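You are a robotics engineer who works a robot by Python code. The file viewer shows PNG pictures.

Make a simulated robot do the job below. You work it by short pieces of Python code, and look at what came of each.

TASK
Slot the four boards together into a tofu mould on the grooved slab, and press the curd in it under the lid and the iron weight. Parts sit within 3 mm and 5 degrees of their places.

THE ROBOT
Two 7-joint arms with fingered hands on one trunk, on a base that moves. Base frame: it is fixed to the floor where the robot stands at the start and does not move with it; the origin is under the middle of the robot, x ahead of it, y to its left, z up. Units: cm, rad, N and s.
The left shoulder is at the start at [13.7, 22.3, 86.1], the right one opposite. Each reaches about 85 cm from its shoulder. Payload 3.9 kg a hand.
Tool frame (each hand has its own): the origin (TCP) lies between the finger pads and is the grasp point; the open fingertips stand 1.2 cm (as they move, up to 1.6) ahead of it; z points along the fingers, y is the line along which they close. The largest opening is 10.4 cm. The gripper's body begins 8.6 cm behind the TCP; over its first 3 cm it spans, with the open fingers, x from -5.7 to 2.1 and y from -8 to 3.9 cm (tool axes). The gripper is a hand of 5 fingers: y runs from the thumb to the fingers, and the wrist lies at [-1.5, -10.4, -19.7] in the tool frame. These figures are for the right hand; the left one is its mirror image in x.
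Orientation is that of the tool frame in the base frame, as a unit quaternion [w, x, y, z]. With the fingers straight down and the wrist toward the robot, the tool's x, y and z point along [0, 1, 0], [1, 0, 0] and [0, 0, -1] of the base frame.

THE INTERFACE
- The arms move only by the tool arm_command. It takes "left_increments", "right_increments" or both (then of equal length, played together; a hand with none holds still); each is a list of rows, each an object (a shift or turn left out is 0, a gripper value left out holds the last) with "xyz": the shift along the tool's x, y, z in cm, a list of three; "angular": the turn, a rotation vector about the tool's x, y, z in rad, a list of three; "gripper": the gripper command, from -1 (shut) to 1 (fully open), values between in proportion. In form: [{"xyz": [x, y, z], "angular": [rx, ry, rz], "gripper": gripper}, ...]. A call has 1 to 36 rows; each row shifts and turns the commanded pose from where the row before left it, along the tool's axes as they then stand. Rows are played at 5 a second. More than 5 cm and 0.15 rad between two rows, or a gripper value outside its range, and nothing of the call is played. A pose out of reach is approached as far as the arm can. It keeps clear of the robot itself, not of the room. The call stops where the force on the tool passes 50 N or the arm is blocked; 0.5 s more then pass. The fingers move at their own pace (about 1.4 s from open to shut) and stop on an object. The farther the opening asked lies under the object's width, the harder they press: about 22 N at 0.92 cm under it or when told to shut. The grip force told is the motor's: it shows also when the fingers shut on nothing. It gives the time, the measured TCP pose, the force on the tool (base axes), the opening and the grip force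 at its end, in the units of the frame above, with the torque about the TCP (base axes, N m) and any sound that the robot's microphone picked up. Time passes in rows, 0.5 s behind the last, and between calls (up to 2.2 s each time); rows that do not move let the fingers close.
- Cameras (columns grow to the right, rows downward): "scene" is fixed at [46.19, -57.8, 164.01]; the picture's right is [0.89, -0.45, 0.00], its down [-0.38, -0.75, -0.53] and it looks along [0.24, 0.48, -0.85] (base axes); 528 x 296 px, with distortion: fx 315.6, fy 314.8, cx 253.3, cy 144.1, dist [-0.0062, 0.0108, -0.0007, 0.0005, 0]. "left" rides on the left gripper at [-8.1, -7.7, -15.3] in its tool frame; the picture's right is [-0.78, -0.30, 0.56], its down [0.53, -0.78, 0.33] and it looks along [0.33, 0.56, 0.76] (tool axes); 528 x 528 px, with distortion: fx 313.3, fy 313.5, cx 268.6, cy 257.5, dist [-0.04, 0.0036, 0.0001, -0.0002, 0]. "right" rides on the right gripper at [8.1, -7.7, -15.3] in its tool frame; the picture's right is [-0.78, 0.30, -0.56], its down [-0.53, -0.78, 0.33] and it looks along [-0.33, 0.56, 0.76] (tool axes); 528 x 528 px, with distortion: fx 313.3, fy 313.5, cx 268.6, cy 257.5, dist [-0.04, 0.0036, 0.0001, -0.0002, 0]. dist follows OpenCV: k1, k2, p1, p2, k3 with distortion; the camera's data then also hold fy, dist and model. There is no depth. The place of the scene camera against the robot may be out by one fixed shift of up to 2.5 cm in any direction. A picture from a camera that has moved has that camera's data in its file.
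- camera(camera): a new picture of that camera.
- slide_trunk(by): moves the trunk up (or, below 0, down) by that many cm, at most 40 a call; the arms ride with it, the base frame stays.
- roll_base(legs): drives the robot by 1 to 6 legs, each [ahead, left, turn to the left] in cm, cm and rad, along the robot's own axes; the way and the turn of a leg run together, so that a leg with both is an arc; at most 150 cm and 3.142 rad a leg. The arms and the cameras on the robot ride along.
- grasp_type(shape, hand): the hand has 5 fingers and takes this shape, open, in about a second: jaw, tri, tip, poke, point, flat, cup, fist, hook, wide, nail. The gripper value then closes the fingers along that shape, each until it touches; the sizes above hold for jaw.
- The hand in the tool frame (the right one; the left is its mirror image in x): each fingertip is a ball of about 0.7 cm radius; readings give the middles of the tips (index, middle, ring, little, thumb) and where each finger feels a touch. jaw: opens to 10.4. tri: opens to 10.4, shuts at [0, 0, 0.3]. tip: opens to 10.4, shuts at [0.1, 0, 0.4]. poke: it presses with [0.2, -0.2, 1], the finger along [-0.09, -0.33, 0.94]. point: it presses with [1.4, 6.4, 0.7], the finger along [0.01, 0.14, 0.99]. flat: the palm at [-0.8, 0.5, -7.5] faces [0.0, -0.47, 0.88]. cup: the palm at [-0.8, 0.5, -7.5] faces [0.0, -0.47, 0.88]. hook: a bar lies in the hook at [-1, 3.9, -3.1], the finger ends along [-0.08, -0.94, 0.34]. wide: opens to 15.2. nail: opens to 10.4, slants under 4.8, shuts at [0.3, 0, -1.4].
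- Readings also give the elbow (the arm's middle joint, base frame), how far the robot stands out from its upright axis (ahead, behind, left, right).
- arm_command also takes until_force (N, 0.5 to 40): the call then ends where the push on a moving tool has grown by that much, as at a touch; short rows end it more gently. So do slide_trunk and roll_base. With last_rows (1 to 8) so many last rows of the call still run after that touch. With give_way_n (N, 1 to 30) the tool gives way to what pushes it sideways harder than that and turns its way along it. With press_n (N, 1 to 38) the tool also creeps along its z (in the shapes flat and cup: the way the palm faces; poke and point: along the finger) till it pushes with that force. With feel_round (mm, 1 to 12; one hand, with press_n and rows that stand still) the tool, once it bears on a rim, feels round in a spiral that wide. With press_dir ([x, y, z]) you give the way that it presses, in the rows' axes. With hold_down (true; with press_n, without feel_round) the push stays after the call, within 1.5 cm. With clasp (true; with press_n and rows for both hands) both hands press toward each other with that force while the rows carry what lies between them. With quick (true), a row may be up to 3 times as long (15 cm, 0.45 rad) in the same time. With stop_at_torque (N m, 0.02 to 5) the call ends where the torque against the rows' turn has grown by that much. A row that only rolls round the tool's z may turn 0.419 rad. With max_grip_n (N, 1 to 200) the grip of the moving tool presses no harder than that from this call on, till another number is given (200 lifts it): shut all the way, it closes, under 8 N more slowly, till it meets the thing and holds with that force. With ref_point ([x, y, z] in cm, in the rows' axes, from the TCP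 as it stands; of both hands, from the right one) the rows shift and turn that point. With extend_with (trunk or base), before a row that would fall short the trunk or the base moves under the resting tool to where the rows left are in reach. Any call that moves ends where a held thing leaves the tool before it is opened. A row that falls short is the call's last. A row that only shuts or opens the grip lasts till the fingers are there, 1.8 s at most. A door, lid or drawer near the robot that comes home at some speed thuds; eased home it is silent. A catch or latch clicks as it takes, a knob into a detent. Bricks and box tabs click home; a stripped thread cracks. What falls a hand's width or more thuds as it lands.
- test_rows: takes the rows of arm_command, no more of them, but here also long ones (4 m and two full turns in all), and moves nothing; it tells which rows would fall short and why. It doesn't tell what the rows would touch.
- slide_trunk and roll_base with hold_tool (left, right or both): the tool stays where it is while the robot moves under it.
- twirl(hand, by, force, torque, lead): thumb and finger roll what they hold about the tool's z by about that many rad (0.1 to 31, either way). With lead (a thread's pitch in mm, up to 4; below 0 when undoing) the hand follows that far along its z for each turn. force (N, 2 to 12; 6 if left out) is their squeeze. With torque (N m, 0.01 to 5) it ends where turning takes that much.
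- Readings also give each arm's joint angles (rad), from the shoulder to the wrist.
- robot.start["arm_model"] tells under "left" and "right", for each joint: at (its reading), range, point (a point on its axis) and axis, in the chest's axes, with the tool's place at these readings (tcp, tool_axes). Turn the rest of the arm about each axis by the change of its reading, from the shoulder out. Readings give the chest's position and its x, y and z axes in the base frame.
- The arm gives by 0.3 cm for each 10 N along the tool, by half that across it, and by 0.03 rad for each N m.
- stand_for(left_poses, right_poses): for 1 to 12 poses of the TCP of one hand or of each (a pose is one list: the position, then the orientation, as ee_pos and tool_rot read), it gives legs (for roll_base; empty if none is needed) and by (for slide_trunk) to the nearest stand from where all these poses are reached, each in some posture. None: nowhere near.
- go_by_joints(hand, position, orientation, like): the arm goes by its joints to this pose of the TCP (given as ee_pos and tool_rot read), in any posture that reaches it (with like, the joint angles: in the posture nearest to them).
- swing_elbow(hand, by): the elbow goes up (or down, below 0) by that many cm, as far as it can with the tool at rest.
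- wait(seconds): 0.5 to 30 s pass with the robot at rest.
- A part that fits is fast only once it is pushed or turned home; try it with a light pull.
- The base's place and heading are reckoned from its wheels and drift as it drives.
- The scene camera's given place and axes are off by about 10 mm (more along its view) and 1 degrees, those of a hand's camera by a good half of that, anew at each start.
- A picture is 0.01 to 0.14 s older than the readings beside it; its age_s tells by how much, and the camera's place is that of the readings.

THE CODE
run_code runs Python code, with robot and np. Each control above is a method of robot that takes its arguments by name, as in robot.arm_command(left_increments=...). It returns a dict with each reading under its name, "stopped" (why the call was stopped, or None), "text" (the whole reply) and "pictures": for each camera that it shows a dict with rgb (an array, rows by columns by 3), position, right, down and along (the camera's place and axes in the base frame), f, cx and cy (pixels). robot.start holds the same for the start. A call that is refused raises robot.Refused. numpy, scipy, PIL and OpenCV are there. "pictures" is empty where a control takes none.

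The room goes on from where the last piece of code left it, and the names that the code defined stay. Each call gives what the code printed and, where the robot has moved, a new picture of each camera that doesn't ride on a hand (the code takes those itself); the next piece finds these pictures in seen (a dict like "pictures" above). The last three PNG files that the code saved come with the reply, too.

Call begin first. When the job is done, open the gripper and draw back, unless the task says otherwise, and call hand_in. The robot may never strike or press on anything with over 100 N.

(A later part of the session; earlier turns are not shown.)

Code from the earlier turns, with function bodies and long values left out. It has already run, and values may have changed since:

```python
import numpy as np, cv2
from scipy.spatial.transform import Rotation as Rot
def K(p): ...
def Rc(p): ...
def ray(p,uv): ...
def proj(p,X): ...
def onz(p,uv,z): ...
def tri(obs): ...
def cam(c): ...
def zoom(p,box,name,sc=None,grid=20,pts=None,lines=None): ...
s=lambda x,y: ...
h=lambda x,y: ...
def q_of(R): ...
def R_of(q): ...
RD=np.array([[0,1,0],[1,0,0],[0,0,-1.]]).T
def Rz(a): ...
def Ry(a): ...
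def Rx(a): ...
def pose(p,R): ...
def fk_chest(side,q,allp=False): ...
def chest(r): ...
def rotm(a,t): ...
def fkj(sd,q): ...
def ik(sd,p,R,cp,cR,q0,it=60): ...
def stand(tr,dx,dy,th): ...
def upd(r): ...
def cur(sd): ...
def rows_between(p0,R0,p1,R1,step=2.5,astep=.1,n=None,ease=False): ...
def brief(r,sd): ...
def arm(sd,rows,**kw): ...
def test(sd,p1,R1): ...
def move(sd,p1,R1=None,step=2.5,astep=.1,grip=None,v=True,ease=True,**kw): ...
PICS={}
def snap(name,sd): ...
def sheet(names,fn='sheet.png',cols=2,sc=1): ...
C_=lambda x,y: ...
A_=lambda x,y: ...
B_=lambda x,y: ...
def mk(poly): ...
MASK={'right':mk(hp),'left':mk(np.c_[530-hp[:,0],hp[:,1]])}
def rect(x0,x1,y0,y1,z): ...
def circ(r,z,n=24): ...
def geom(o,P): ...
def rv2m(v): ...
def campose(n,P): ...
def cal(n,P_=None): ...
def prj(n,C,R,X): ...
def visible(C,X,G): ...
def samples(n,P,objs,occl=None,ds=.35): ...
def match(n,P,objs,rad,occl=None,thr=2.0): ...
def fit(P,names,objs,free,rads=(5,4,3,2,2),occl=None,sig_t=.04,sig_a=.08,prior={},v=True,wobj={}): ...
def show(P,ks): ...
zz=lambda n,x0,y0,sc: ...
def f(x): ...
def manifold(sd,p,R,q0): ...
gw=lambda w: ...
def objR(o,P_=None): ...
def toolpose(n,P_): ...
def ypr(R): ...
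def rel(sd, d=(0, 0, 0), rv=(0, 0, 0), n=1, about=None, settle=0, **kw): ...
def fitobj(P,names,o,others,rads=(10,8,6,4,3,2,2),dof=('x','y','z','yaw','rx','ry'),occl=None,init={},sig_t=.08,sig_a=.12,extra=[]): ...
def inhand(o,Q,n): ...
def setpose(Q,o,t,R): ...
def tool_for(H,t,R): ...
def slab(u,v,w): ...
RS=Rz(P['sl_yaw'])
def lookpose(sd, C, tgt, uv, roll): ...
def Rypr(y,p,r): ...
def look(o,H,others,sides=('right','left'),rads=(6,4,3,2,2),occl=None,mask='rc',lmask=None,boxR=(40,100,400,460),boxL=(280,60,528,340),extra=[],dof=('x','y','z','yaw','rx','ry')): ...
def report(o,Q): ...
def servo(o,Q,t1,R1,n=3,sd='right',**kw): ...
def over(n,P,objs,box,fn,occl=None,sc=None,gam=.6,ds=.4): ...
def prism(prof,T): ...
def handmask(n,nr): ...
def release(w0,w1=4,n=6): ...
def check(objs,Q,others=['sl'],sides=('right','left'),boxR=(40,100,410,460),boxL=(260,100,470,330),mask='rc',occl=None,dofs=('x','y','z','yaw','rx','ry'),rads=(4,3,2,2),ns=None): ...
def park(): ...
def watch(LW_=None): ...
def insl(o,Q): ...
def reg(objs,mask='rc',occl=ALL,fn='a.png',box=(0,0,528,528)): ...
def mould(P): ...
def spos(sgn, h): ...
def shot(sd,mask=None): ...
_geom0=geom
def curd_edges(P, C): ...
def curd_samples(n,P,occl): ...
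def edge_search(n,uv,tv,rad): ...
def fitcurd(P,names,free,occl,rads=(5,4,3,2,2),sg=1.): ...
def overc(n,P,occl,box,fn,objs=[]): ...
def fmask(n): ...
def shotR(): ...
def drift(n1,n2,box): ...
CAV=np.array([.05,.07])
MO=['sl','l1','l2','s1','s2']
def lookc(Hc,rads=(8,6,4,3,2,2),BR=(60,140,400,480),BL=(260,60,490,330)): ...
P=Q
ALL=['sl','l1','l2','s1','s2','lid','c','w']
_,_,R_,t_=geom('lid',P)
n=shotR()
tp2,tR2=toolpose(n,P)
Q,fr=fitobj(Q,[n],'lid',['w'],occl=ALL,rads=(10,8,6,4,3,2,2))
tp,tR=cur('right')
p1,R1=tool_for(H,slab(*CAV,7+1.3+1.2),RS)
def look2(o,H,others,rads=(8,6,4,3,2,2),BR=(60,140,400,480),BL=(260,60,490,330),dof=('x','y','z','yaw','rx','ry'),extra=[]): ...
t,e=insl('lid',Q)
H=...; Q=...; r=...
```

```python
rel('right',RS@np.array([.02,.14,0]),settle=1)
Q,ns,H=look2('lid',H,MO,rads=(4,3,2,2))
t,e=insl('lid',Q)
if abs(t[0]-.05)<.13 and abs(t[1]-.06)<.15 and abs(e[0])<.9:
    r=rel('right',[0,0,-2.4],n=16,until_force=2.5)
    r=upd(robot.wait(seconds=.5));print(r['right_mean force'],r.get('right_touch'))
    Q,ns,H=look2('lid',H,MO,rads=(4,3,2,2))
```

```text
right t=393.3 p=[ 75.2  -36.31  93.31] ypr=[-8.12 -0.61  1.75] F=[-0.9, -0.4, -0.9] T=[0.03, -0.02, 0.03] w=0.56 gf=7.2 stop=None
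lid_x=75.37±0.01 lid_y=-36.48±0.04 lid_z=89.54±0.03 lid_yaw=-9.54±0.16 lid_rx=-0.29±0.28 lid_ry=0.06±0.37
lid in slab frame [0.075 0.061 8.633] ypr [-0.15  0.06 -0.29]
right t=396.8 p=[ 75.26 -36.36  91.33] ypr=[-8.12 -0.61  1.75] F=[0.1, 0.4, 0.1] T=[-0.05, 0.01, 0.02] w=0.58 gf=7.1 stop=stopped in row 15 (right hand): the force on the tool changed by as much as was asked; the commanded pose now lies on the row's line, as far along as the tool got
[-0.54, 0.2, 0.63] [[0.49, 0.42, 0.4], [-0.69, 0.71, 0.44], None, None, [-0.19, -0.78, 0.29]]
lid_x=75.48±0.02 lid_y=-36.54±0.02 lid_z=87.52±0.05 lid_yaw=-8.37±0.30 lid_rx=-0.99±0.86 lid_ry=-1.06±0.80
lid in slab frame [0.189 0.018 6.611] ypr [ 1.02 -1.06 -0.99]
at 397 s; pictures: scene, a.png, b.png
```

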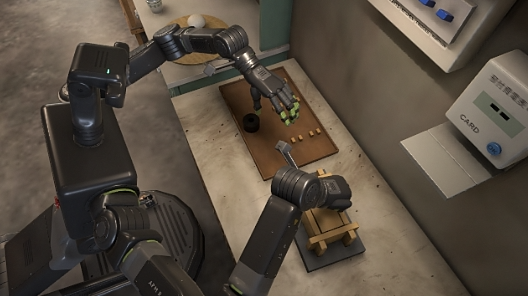

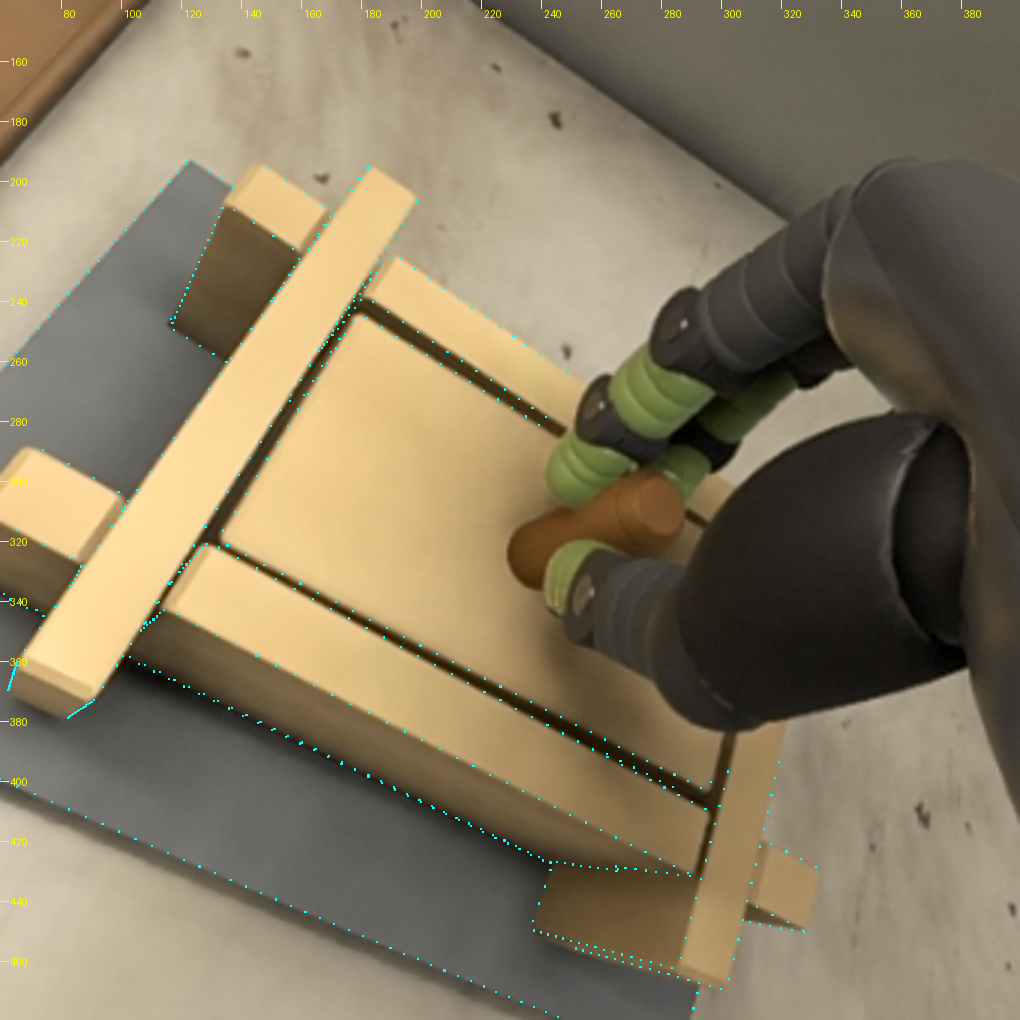

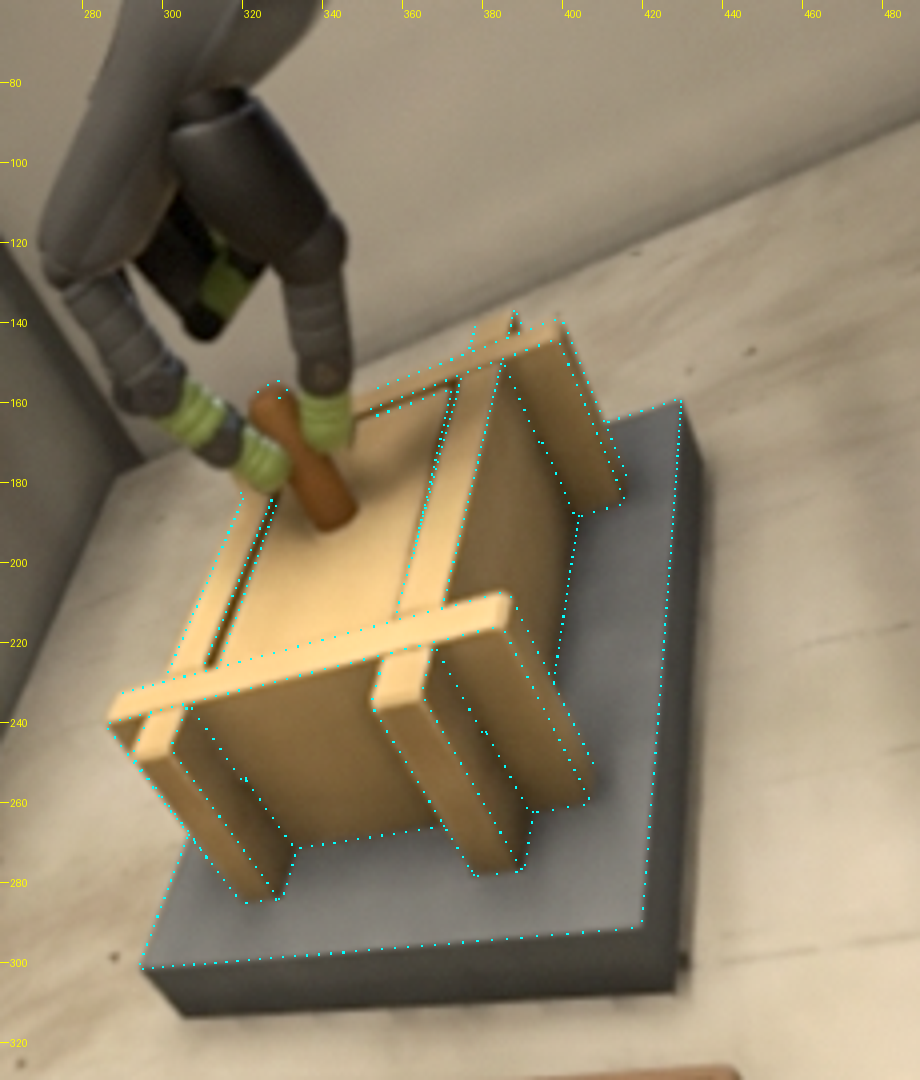

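```python
release(1.0,3.6,6)
rel('right',[0,0,4.5],n=5)
move('right',[72,-43,97],Rz(15)@RD);nr=shotR();nl=shot('left');PICS[nl]['mask']=np.maximum(MASK['left'],handmask(nl,nr))
move('right',[79,-42,97],Rz(-5)@Ry(8)@RD);nr2=shotR()
move('right',[74,-36,98],Rz(55)@RD);nr3=shotR()
Q['peg_h']=5.0;Q['peg_r']=.6;Q['lid_rx']=Q['lid_ry']=0
NS=[nr,nl,nr2,nr3]
Q,fr=fitobj(Q,NS,'lid',MO,rads=(3,3,2,2),occl=ALL,extra=['peg_h']);show(Q,fr);report('lid',Q)
over(nr,Q,['lid']+MO,(30,120,290,400),'a.png',occl=ALL,gam=.8);over(nr2,Q,['lid']+MO,(0,200,330,528),'b.png',occl=ALL,gam=.8);over(nl,Q,['lid']+MO,(270,120,440,300),'c.png',occl=ALL,gam=.8)
```

```text
right t=400.3 p=[ 75.26 -36.37  91.33] ypr=[-8.12 -0.61  1.75] F=[-0.3, -0.5, 0.1] T=[-0.01, 0.01, 0.0] w=3.38 gf=0.1 stop=None None
right t=401.7 p=[ 75.22 -36.25  95.75] ypr=[-8.12 -0.61  1.75] F=[0.3, -0.2, 0.2] T=[0.01, 0.02, 0.01] w=3.38 gf=0.1 stop=None
right t=403.7 p=[ 72.04 -43.04  97.1 ] ypr=[14.95 -0.07 -0.09] F=[0.1, -0.5, -0.6] T=[0.01, -0.01, 0.01] w=3.38 gf=0.1 stop=None err [-0.04  0.04 -0.1 ]
right t=405.5 p=[ 78.99 -42.01  96.86] ypr=[-5.03  8.36  0.04] F=[-0.3, 0.4, -0.3] T=[-0.01, 0.01, 0.02] w=3.38 gf=0.0 stop=None err [0.01 0.01 0.14]
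right t=408.8 p=[ 74.04 -36.07  98.06] ypr=[55.09  0.01 -0.36] F=[-0.2, 0.2, 0.3] T=[0.0, 0.02, 0.01] w=3.38 gf=0.0 stop=None err [-0.04  0.07 -0.06]
lid_x=75.42±0.01 lid_y=-36.51±0.01 lid_z=87.61±0.02 lid_yaw=-8.21±0.12 lid_rx=0.19±0.23 lid_ry=0.10±0.30 peg_h=5.09±0.05
lid in slab frame [0.127 0.041 6.703] ypr [1.18 0.1  0.19]
at 409 s; pictures: scene, a.png, b.png, c.png
```

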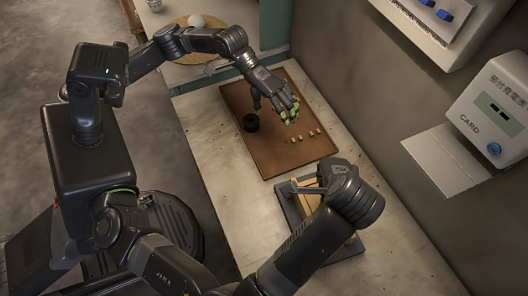

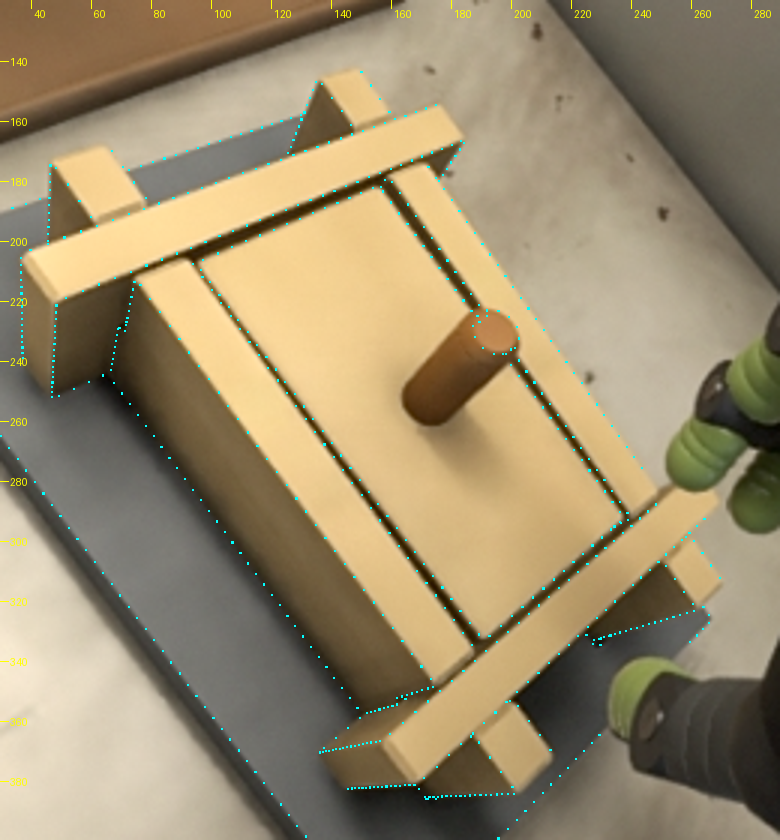

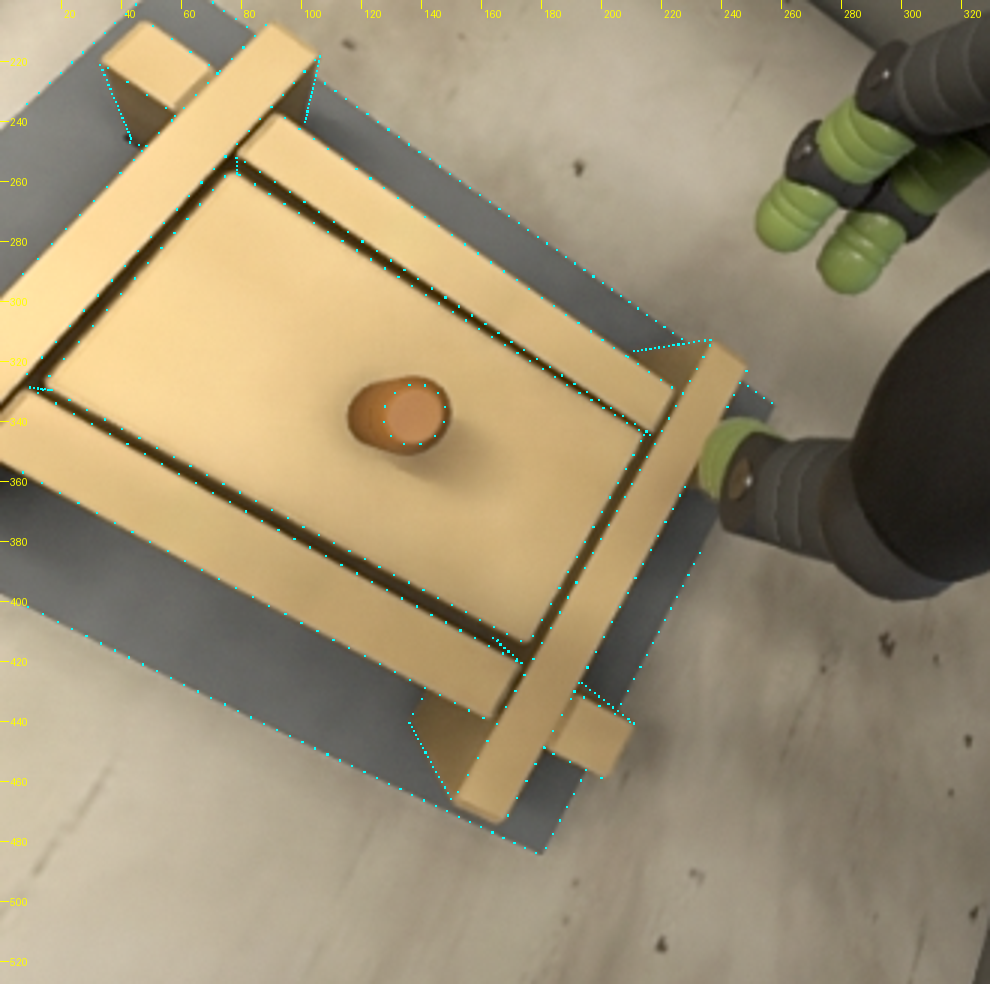

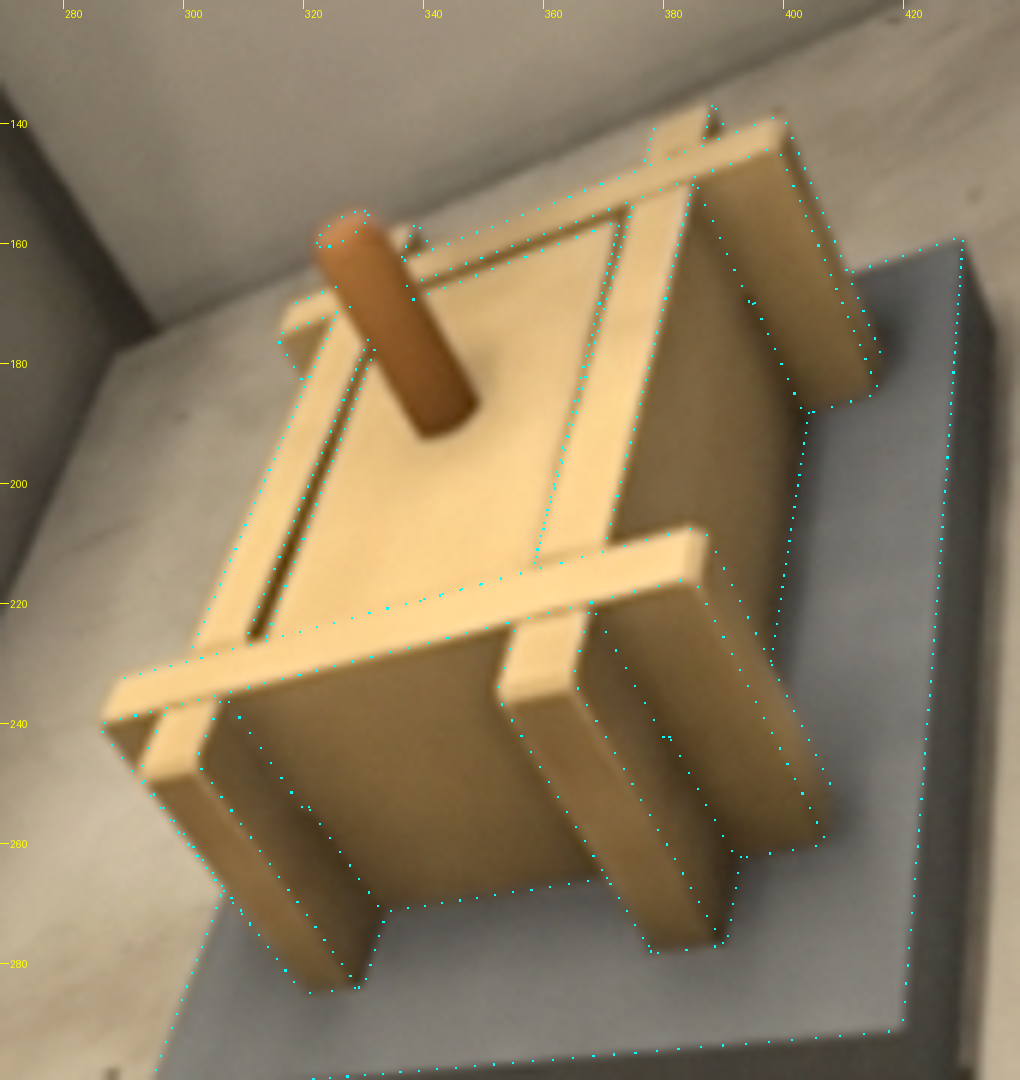

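```python
P=Q
move('right',[74,-30,98],Rz(20)@RD,v=False)
park()
Rg=RS@RD
pg=np.array([P['w_x'],P['w_y'],81.25])+Rg[:,1]*.1
move('right',[74,-12,95],Rg,step=3,grip=gw(7.1),v=False)
print(test('right',pg+[0,0,5],Rg))
r=move('right',pg+[0,0,4.5],Rg);print(r['right_joint angles'],r['right_elbow'])
n=shotR();Q=fit(P,[n],['w'],[],rads=(4,3,2),occl=ALL,sig_t=.08,sig_a=.12,v=False);tp,tR=toolpose(n,Q);print(tp,ypr(tR))
over(n,Q,['w'],(60,160,400,528),'b.png')
r=rel('right',pg-tp,Rot.from_matrix(Rg@tR.T).as_rotvec(degrees=True),n=12,until_force=2.5);print(r['right_fingertips'],r.get('right_touch'),r['right_joint angles'],r['right_elbow'])
n=shotR();Q=fit(P,[n],['w'],[],rads=(4,3,2),occl=ALL,sig_t=.08,sig_a=.12,v=False);tp,tR=toolpose(n,Q);print(tp,ypr(tR),pg)
over(n,Q,['w'],(60,160,400,528),'a.png')
```

```text
left t=416.7 p=[ 57.97  28.03 104.88] ypr=[-34.82   0.05  -0.1 ] F=[-0.6, 1.0, -0.5] T=[-0.02, 0.03, -0.01] w=10.37 gf=0.1 stop=None err [ 0.03 -0.03  0.12]
every row is in reach
right fingertips at the last pose, as now bent (base frame): [[78.6, 0.5, 85.7], [78.3, -1.3, 85.7], [73.1, -2.1, 91.6], [72.7, -3.1, 92.3], [69.9, 1.0, 85.8]]
right t=422.5 p=[74.    0.34 85.49] ypr=[-9.33 -0.01 -0.16] F=[-0.1, -0.3, 0.3] T=[0.02, 0.02, 0.01] w=7.23 gf=0.0 stop=None err [ 0.22 -0.14  0.26]
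[2.45, 0.333, -1.758, 1.833, 1.398, -1.484, 1.655] [56.83, -28.97, 108.15]
[74.001  0.347 85.502] [-9.43 -0.01 -0.11]
right t=425.5 p=[74.25  0.22 81.51] ypr=[-9.24 -0.01 -0.16] F=[-0.5, 0.2, -0.2] T=[0.02, 0.05, -0.01] w=7.23 gf=0.0 stop=None
[[0.96, 4.36, 0.45], [-0.84, 4.27, 0.41], [-2.46, -0.71, -5.57], [-3.59, -0.93, -6.2], [0.02, -4.36, 0.28]] None [2.414, 0.33, -1.819, 1.874, 1.33, -1.433, 1.721] [57.76, -29.17, 106.46]
[74.308  0.217 81.287] [-9.32  0.11 -0.11] [74.224  0.202 81.25 ]
at 426 s; pictures: scene, b.png, a.png
```

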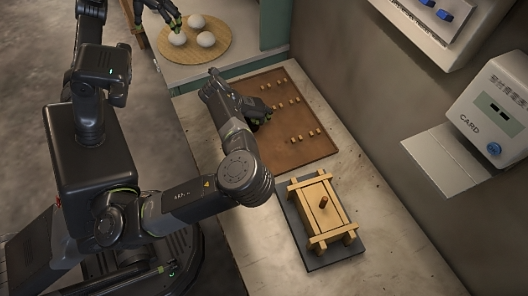

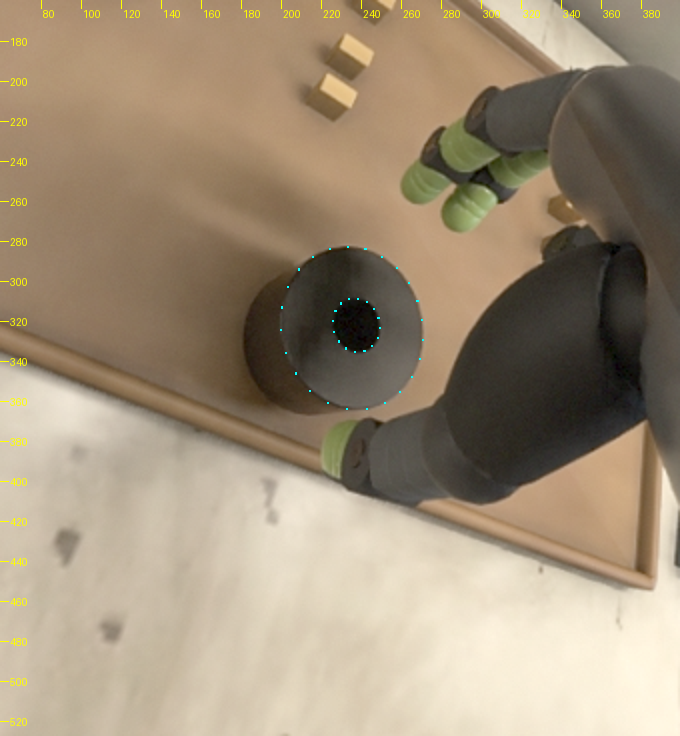

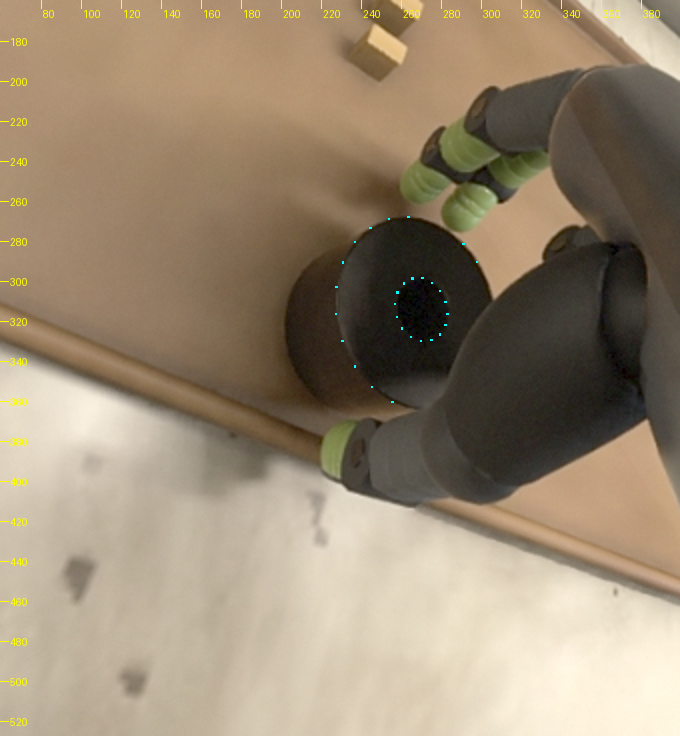

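```python
_geomA=_geom0
def geom(o,P):
    E,B,R,t=_geomA(o,P)
    if o=='w':
        r=P['w_R'];Eo=np.array(circ(r,0,40)+circ(P['w_r'],0,20)+circ(r,-P['w_H'],40))
        E=Eo@R.T+t
        B=[(-r*np.cos(a),r*np.cos(a),-r*np.sin(a),r*np.sin(a),-P['w_H'],0) for a in np.radians(np.arange(5,90,6))]
    return E,B,R,t
P['w_yaw']=0.
Q=fit(Q,[n,'R24','R8','R22','R13'],['w'],['w_H'],rads=(3,2,2),occl=['w'],sig_t=0,v=False);print(Q['w_H']);P['w_H']=Q['w_H']
r=arm('right',[{'gripper':-1}],max_grip_n=16);r=arm('right',[{}]*4);print(brief(r,'right'),r['right_fingertips'],r.get('right_touch'))
r=rel('right',[0,0,1.5],n=8,settle=5);print(r['right_fingertips'],r.get('right_touch'),r.get('right_mean force'))
_,_,R_,t_=geom('w',P);H=(tR.T@(t_-tp),tR.T@R_)
for i in range(2):
    n=shotR();tp2,tR2=toolpose(n,P);Q=dict(P);setpose(Q,'w',tp2+tR2@H[0],tR2@H[1])
    Q,fr=fitobj(Q,[n],'w',[],occl=ALL,rads=(8,6,4,3,2,2),dof=('x','y','z','rx','ry'),sig_t=0);show(Q,fr);H=inhand('w',Q,n);print(H[0],H[1][:,2])
    r=upd(robot.wait(seconds=2));print(r['right_mean force'],r['right_grip_width'])
over(n,Q,['w'],(160,200,360,420),'a.png')
```

```text
3.453334860948717
right t=428.2 p=[74.21  0.18 81.51] ypr=[-9.33 -0.01 -0.16] F=[0.0, -1.1, 0.0] T=[-0.03, 0.04, -0.04] w=4.61 gf=16.3 stop=None [[0.95, 2.8, 0.41], [-0.92, 2.89, 0.38], [-2.47, -0.56, -6.48], [-3.66, -0.58, -6.9], [0.01, -3.47, 0.33]] [[0.91, 2.41, 0.42], [-0.74, 2.45, 0.39], None, None, [0.06, -2.85, 0.28]]
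right t=430.9 p=[74.38 -0.02 82.93] ypr=[-9.33 -0.01 -0.16] F=[-0.3, -0.2, -5.9] T=[-0.01, -0.02, 0.0] w=4.52 gf=15.8 stop=None
[[0.84, 2.88, 0.42], [-0.92, 2.89, 0.38], [-2.46, -0.52, -6.47], [-3.67, -0.53, -7.12], [0.01, -3.47, 0.33]] [[0.92, 2.43, 0.44], [-0.69, 2.41, 0.4], None, None, [0.12, -2.95, 0.34]] [-0.17, -0.01, -5.55]
w_x=74.06±0.11 w_y=0.00±0.09 w_z=83.59±0.20 w_rx=-0.20±0.82 w_ry=0.32±1.40
[ 0.042 -0.162 -0.8  ] [-0.002  0.005 -1.   ]
[-0.11, 0.1, -5.7] 4.52
w_x=74.29±0.13 w_y=0.18±0.11 w_z=83.67±0.24 w_rx=0.18±0.95 w_ry=0.34±1.53
[ 0.029 -0.136 -0.773] [-0.005  0.008 -1.   ]
[0.27, -0.01, -5.41] 4.45
at 435 s; pictures: scene, a.png
```

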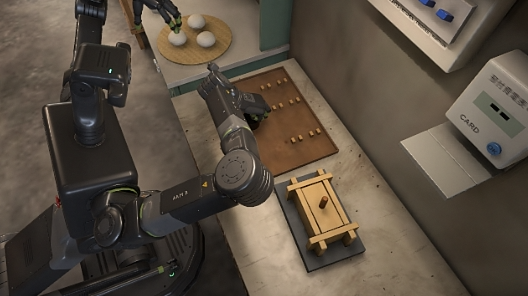

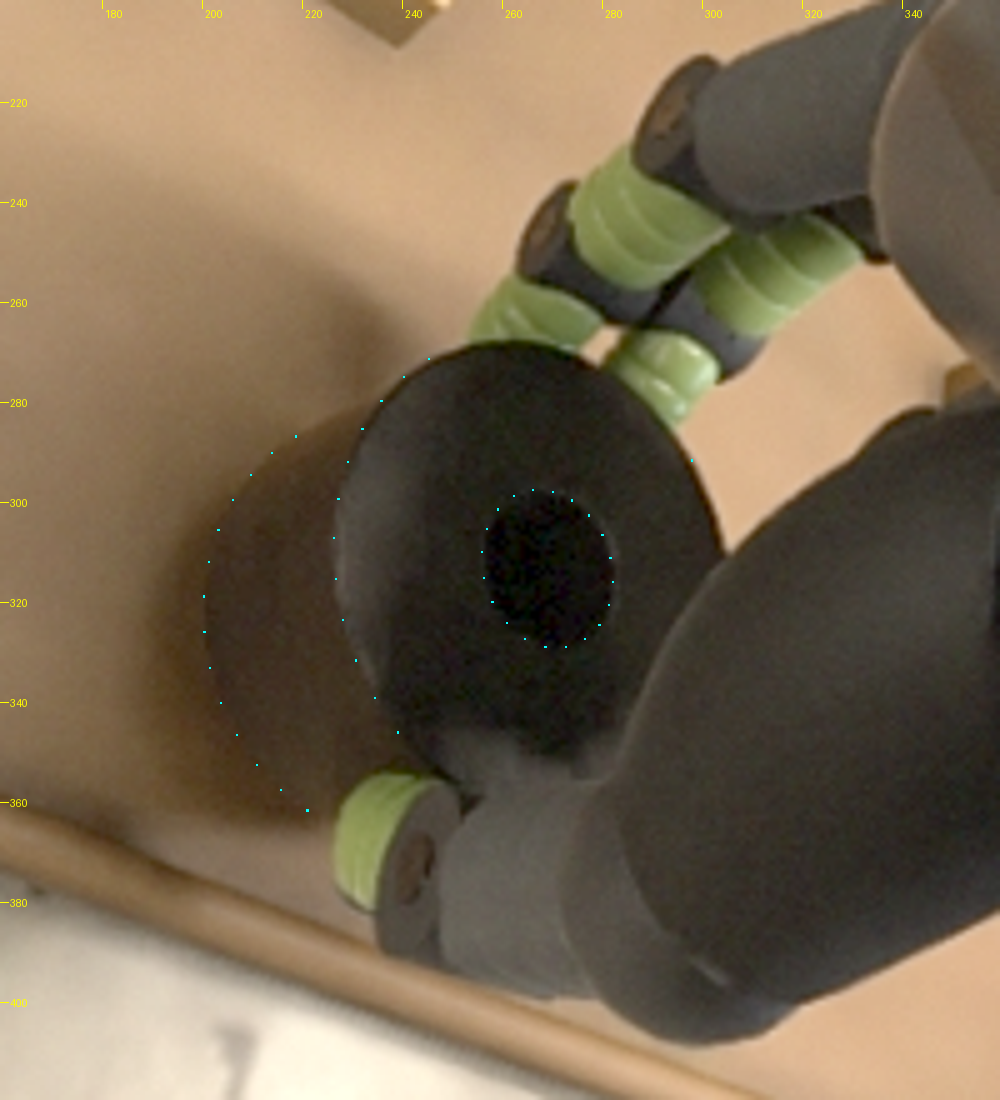

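```python
tp,tR=cur('right')
move('right',[74.3,-3,90],tR,step=1.2,v=False)
move('right',[74.5,-18,97.2],tR,step=1.5,v=False)
_,_,Rl,tl=geom('lid',P);pegtop=tl+np.array([0,0,P['peg_h']]);print(pegtop)
p1=pegtop+[0,0,1.3+P['w_H']]-Rg@H[0]
r=move('right',p1,Rg,step=1.5);print(r.get('right_touch'),r['right_joint angles'])
LW=(np.array([75,-13,98.]),Rypr(-70,-28,-5))
watch()
WD=('x','y','z','rx','ry')
Q,ns,H=look2('w',H,MO+['lid'],dof=WD,BR=(140,200,380,440),BL=(270,90,440,300));print(H[0],H[1][:,2]);report('lid',Q)
```

```text
[ 75.42  -36.51   92.701]
right t=445.0 p=[ 75.56 -36.68  96.65] ypr=[-9.24  0.07 -0.09] F=[1.0, 0.2, -5.1] T=[0.0, 0.0, -0.03] w=4.44 gf=15.8 stop=None err [-0.01  0.12  0.03]
[[1.03, 2.47, 0.4], [-0.75, 2.4, 0.34], None, None, [0.18, -2.95, 0.31]] [2.632, 1.147, -1.714, 1.662, 1.501, -1.532, 0.646]
left t=451.0 p=[ 74.84 -13.    98.27] ypr=[-70.33 -28.06  -5.08] F=[-1.0, 0.2, -0.5] T=[0.01, 0.01, 0.02] w=10.37 gf=0.1 stop=None err [ 0.16  0.   -0.27]
w_x=75.45±0.02 w_y=-36.67±0.03 w_z=97.23±0.03 w_rx=2.64±0.41 w_ry=-0.03±0.57
w in slab frame [ 0.181 -0.111 16.318] ypr [ 9.32 -0.03  2.64]
[-0.058 -0.1   -0.602] [-0.048  0.008 -0.999]
lid in slab frame [0.127 0.041 6.703] ypr [1.18 0.1  0.19]
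at 451 s; pictures: scene, a.png, b.png
```

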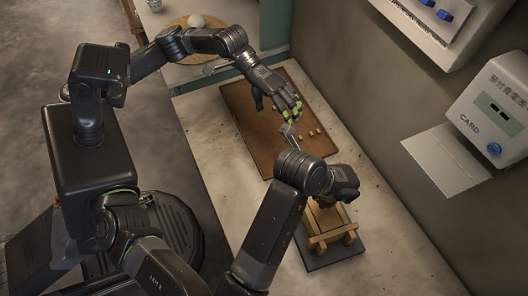

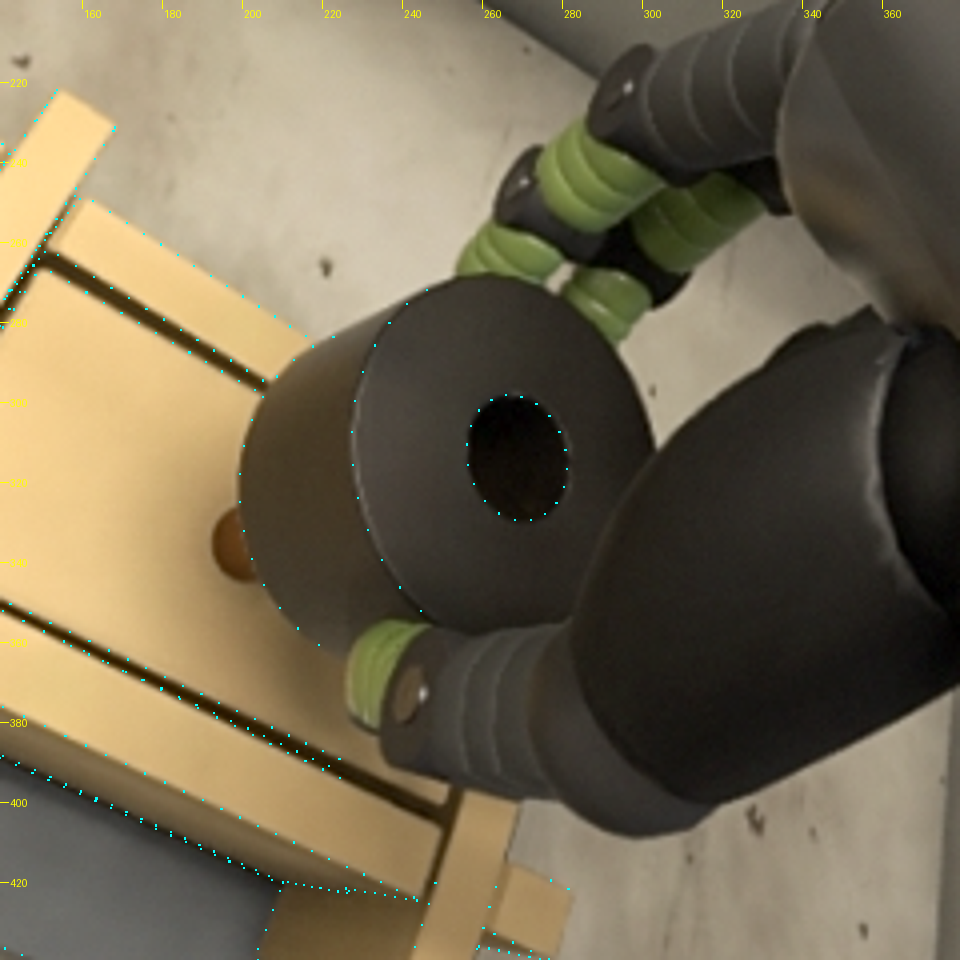

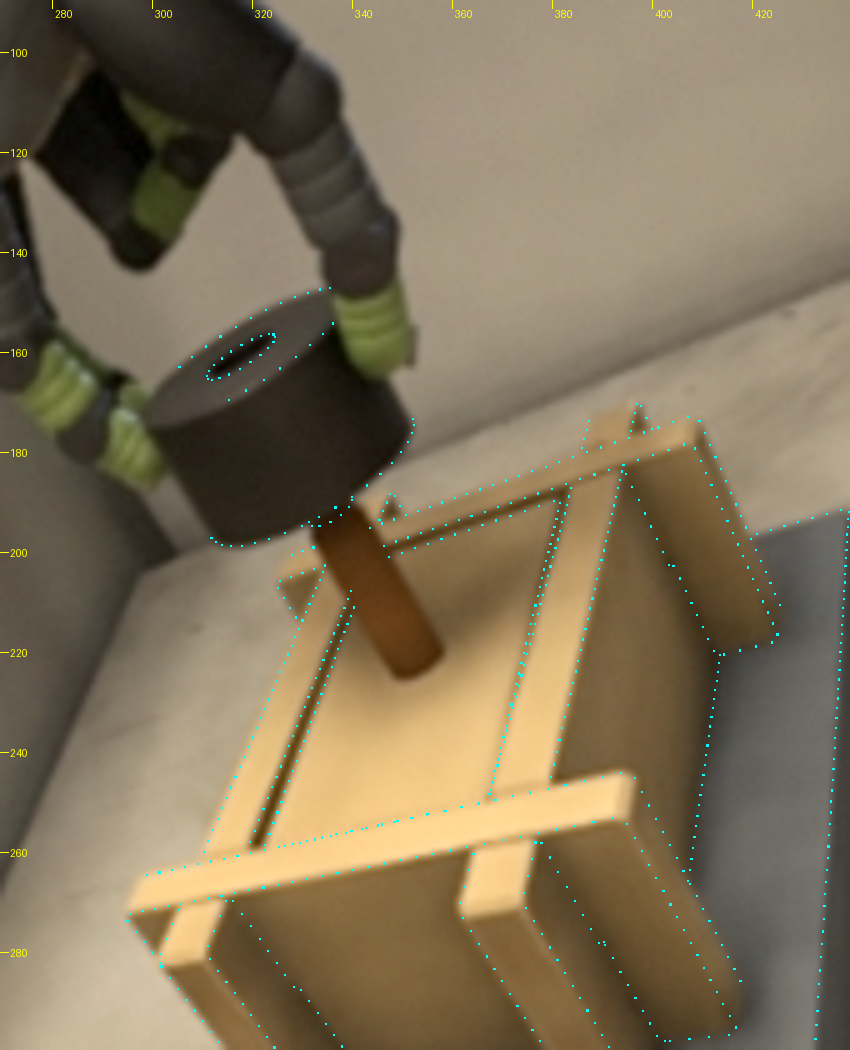

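```python
Q['w_yaw']=0.
servo('w',Q,pegtop+[0,0,.5+P['w_H']],Rx(.3),n=3)
Q,ns,H=look2('w',H,MO+['lid'],dof=WD,BR=(140,200,380,440),BL=(270,90,440,300),rads=(4,3,2,2))
_,_,Rw,tw=geom('w',Q);bot=tw-Rw[:,2]*P['w_H'];print('bottom-peg',bot-pegtop,'top-peg',tw-pegtop)
d=(bot+tw)/2-pegtop
if np.hypot(*d[:2])>.07:
    rel('right',[-d[0],-d[1],0],settle=1)
    Q,ns,H=look2('w',H,MO+['lid'],dof=WD,BR=(140,200,380,440),BL=(270,90,440,300),rads=(4,3,2,2))
    _,_,Rw,tw=geom('w',Q);bot=tw-Rw[:,2]*P['w_H'];print('bottom-peg',bot-pegtop,'top-peg',tw-pegtop)
if np.hypot(*(bot-pegtop)[:2])<.15:
    r=rel('right',[0,0,-3],n=15,until_force=3)
    Q,ns,H=look2('w',H,MO+['lid'],dof=WD,BR=(140,200,380,440),BL=(270,90,440,300),rads=(4,3,2,2))
```

```text
right t=452.1 p=[ 75.54 -36.47  96.08] ypr=[-9.49 -0.41 -2.  ] F=[0.8, 0.1, -6.0] T=[0.01, -0.03, 0.01] w=4.46 gf=16.0 stop=None
w_x=75.42±0.03 w_y=-36.40±0.03 w_z=96.73±0.03 w_rx=0.77±0.43 w_ry=0.11±0.58
w in slab frame [ 0.113  0.149 15.818] ypr [9.34 0.11 0.77]
bottom-peg [-0.003  0.156  0.574] top-peg [0.004 0.109 4.027]
right t=452.8 p=[ 75.51 -36.56  96.23] ypr=[-9.32 -0.41 -2.  ] F=[-0.1, -0.3, -5.2] T=[0.01, -0.01, -0.02] w=4.46 gf=16.0 stop=None
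w_x=75.48±0.03 w_y=-36.50±0.03 w_z=96.71±0.03 w_rx=0.83±0.42 w_ry=0.09±0.57
w in slab frame [ 0.181  0.064 15.797] ypr [9.4  0.09 0.83]
bottom-peg [0.052 0.064 0.554] top-peg [0.058 0.014 4.007]
right t=456.3 p=[ 75.58 -36.48  93.13] ypr=[-9.49 -0.41 -2.  ] F=[0.6, -0.2, -4.9] T=[-0.01, 0.0, -0.01] w=4.4 gf=15.7 stop=None
w_x=75.52±0.03 w_y=-36.40±0.03 w_z=93.71±0.04 w_rx=-0.13±0.44 w_ry=0.14±0.68
w in slab frame [ 0.208  0.171 12.801] ypr [ 9.39  0.14 -0.13]
at 456 s; pictures: scene, a.png, b.png
```

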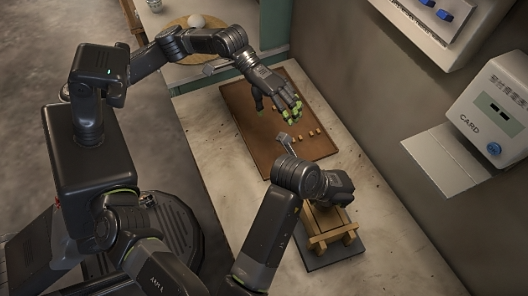

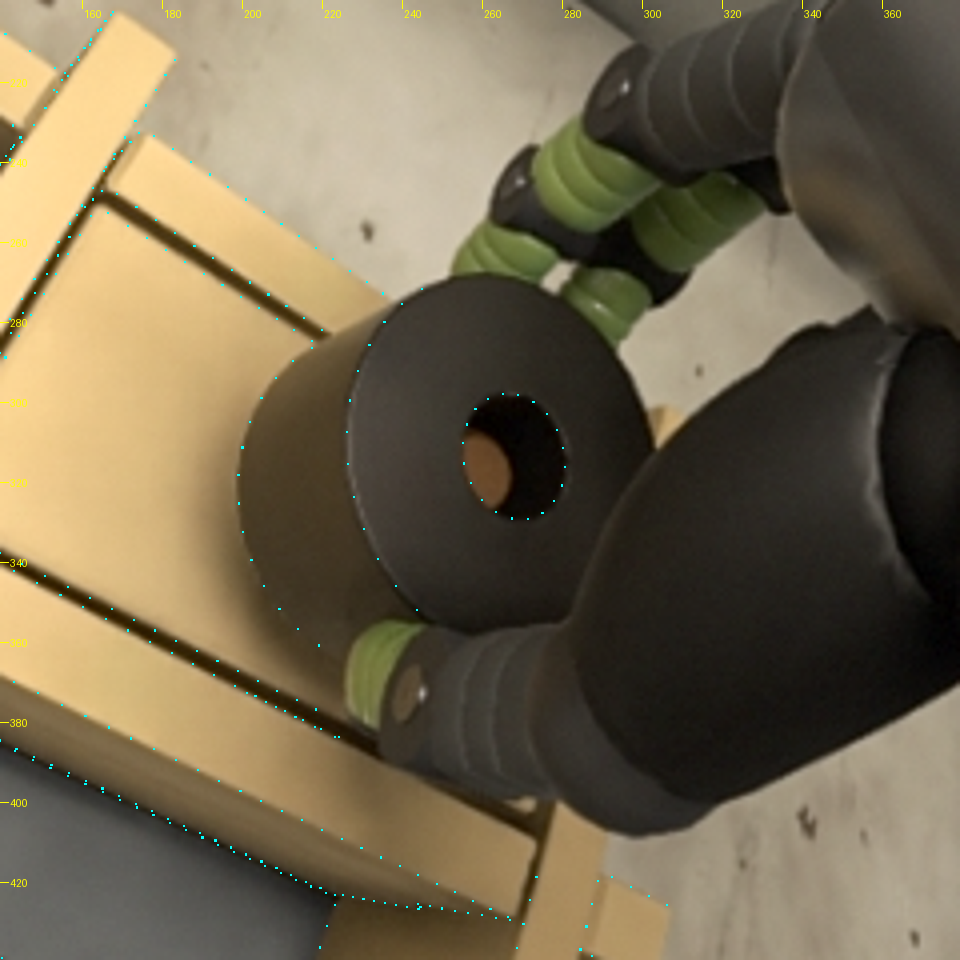

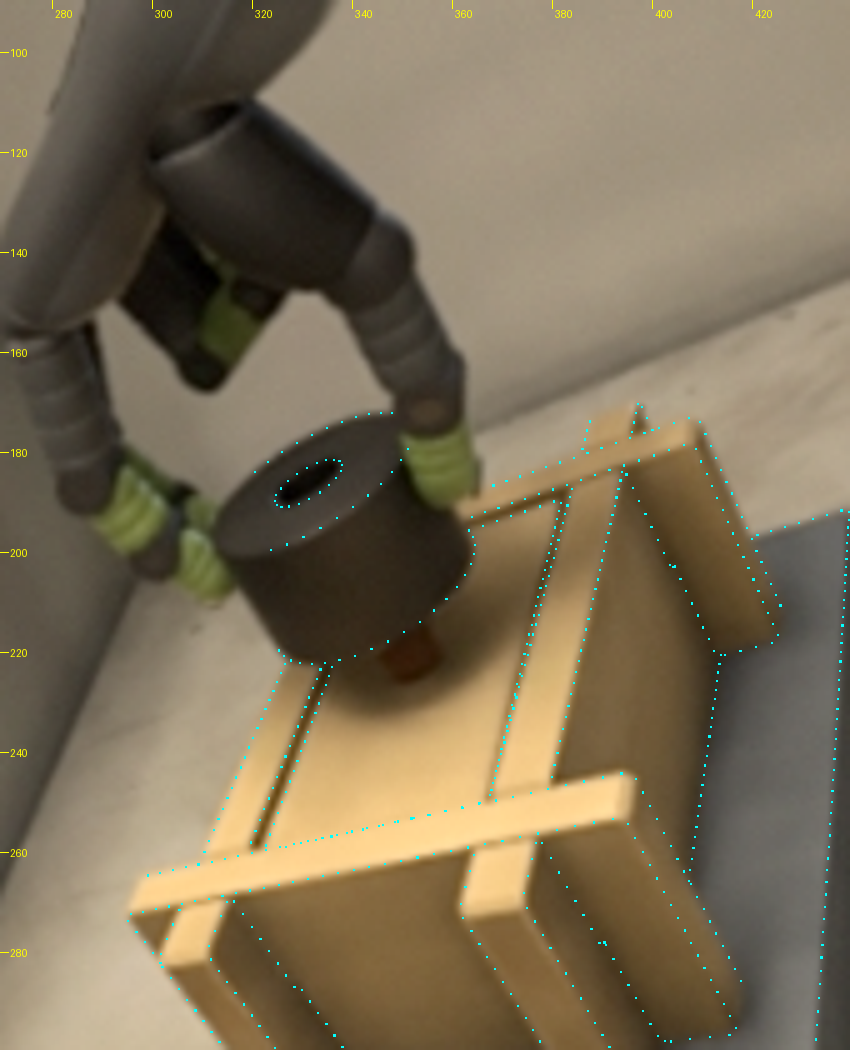

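```python
rel('right',RS@np.array([-.13,-.12,-1.6]),n=8,until_force=3)
Q,ns,H=look2('w',H,MO+['lid'],dof=WD,BR=(140,200,380,440),BL=(270,90,440,300),rads=(4,3,2,2))
t,e=insl('w',Q)
d=np.array([.08,.04])-t[:2]
if np.hypot(*d)>.06: rel('right',RS@np.r_[d,0],settle=1)
r=rel('right',[0,0,-1.6],n=14,until_force=5)
r=upd(robot.wait(seconds=.5));print(r['right_mean force'],r.get('right_touch'))
Q,ns,H=look2('w',H,MO+['lid'],dof=WD,BR=(140,200,380,440),BL=(270,90,440,300),rads=(4,3,2,2))
```

```text
right t=458.4 p=[ 75.37 -36.54  91.54] ypr=[-9.49 -0.41 -2.  ] F=[0.3, -0.3, -5.3] T=[0.01, 0.0, 0.0] w=4.42 gf=16.2 stop=None
w_x=75.25±0.03 w_y=-36.54±0.03 w_z=92.09±0.04 w_rx=0.02±0.46 w_ry=0.14±0.65
w in slab frame [-0.037 -0.015 11.181] ypr [9.37 0.14 0.02]
right t=459.0 p=[ 75.64 -36.47  91.48] ypr=[-9.33 -0.25 -2.01] F=[-0.7, 0.3, -5.5] T=[-0.04, -0.03, 0.0] w=4.42 gf=15.8 stop=None
right t=461.9 p=[ 75.51 -36.7   90.69] ypr=[-9.33 -0.25 -2.01] F=[-1.0, -0.6, -2.8] T=[0.02, 0.03, 0.03] w=4.47 gf=16.3 stop=stopped in row 12 (right hand): the force on the tool changed by as much as was asked; the commanded pose now lies on the row's line, as far along as the tool got
[-0.45, -0.44, -2.13] [[0.93, 2.34, 0.37], [-0.65, 2.43, 0.36], None, None, [0.04, -2.99, 0.26]]
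w_x=75.44±0.03 w_y=-36.54±0.03 w_z=91.27±0.04 w_rx=0.13±0.44 w_ry=0.90±0.62
w in slab frame [ 0.154  0.013 10.362] ypr [9.4  0.9  0.13]
at 462 s; pictures: scene, a.png, b.png
```

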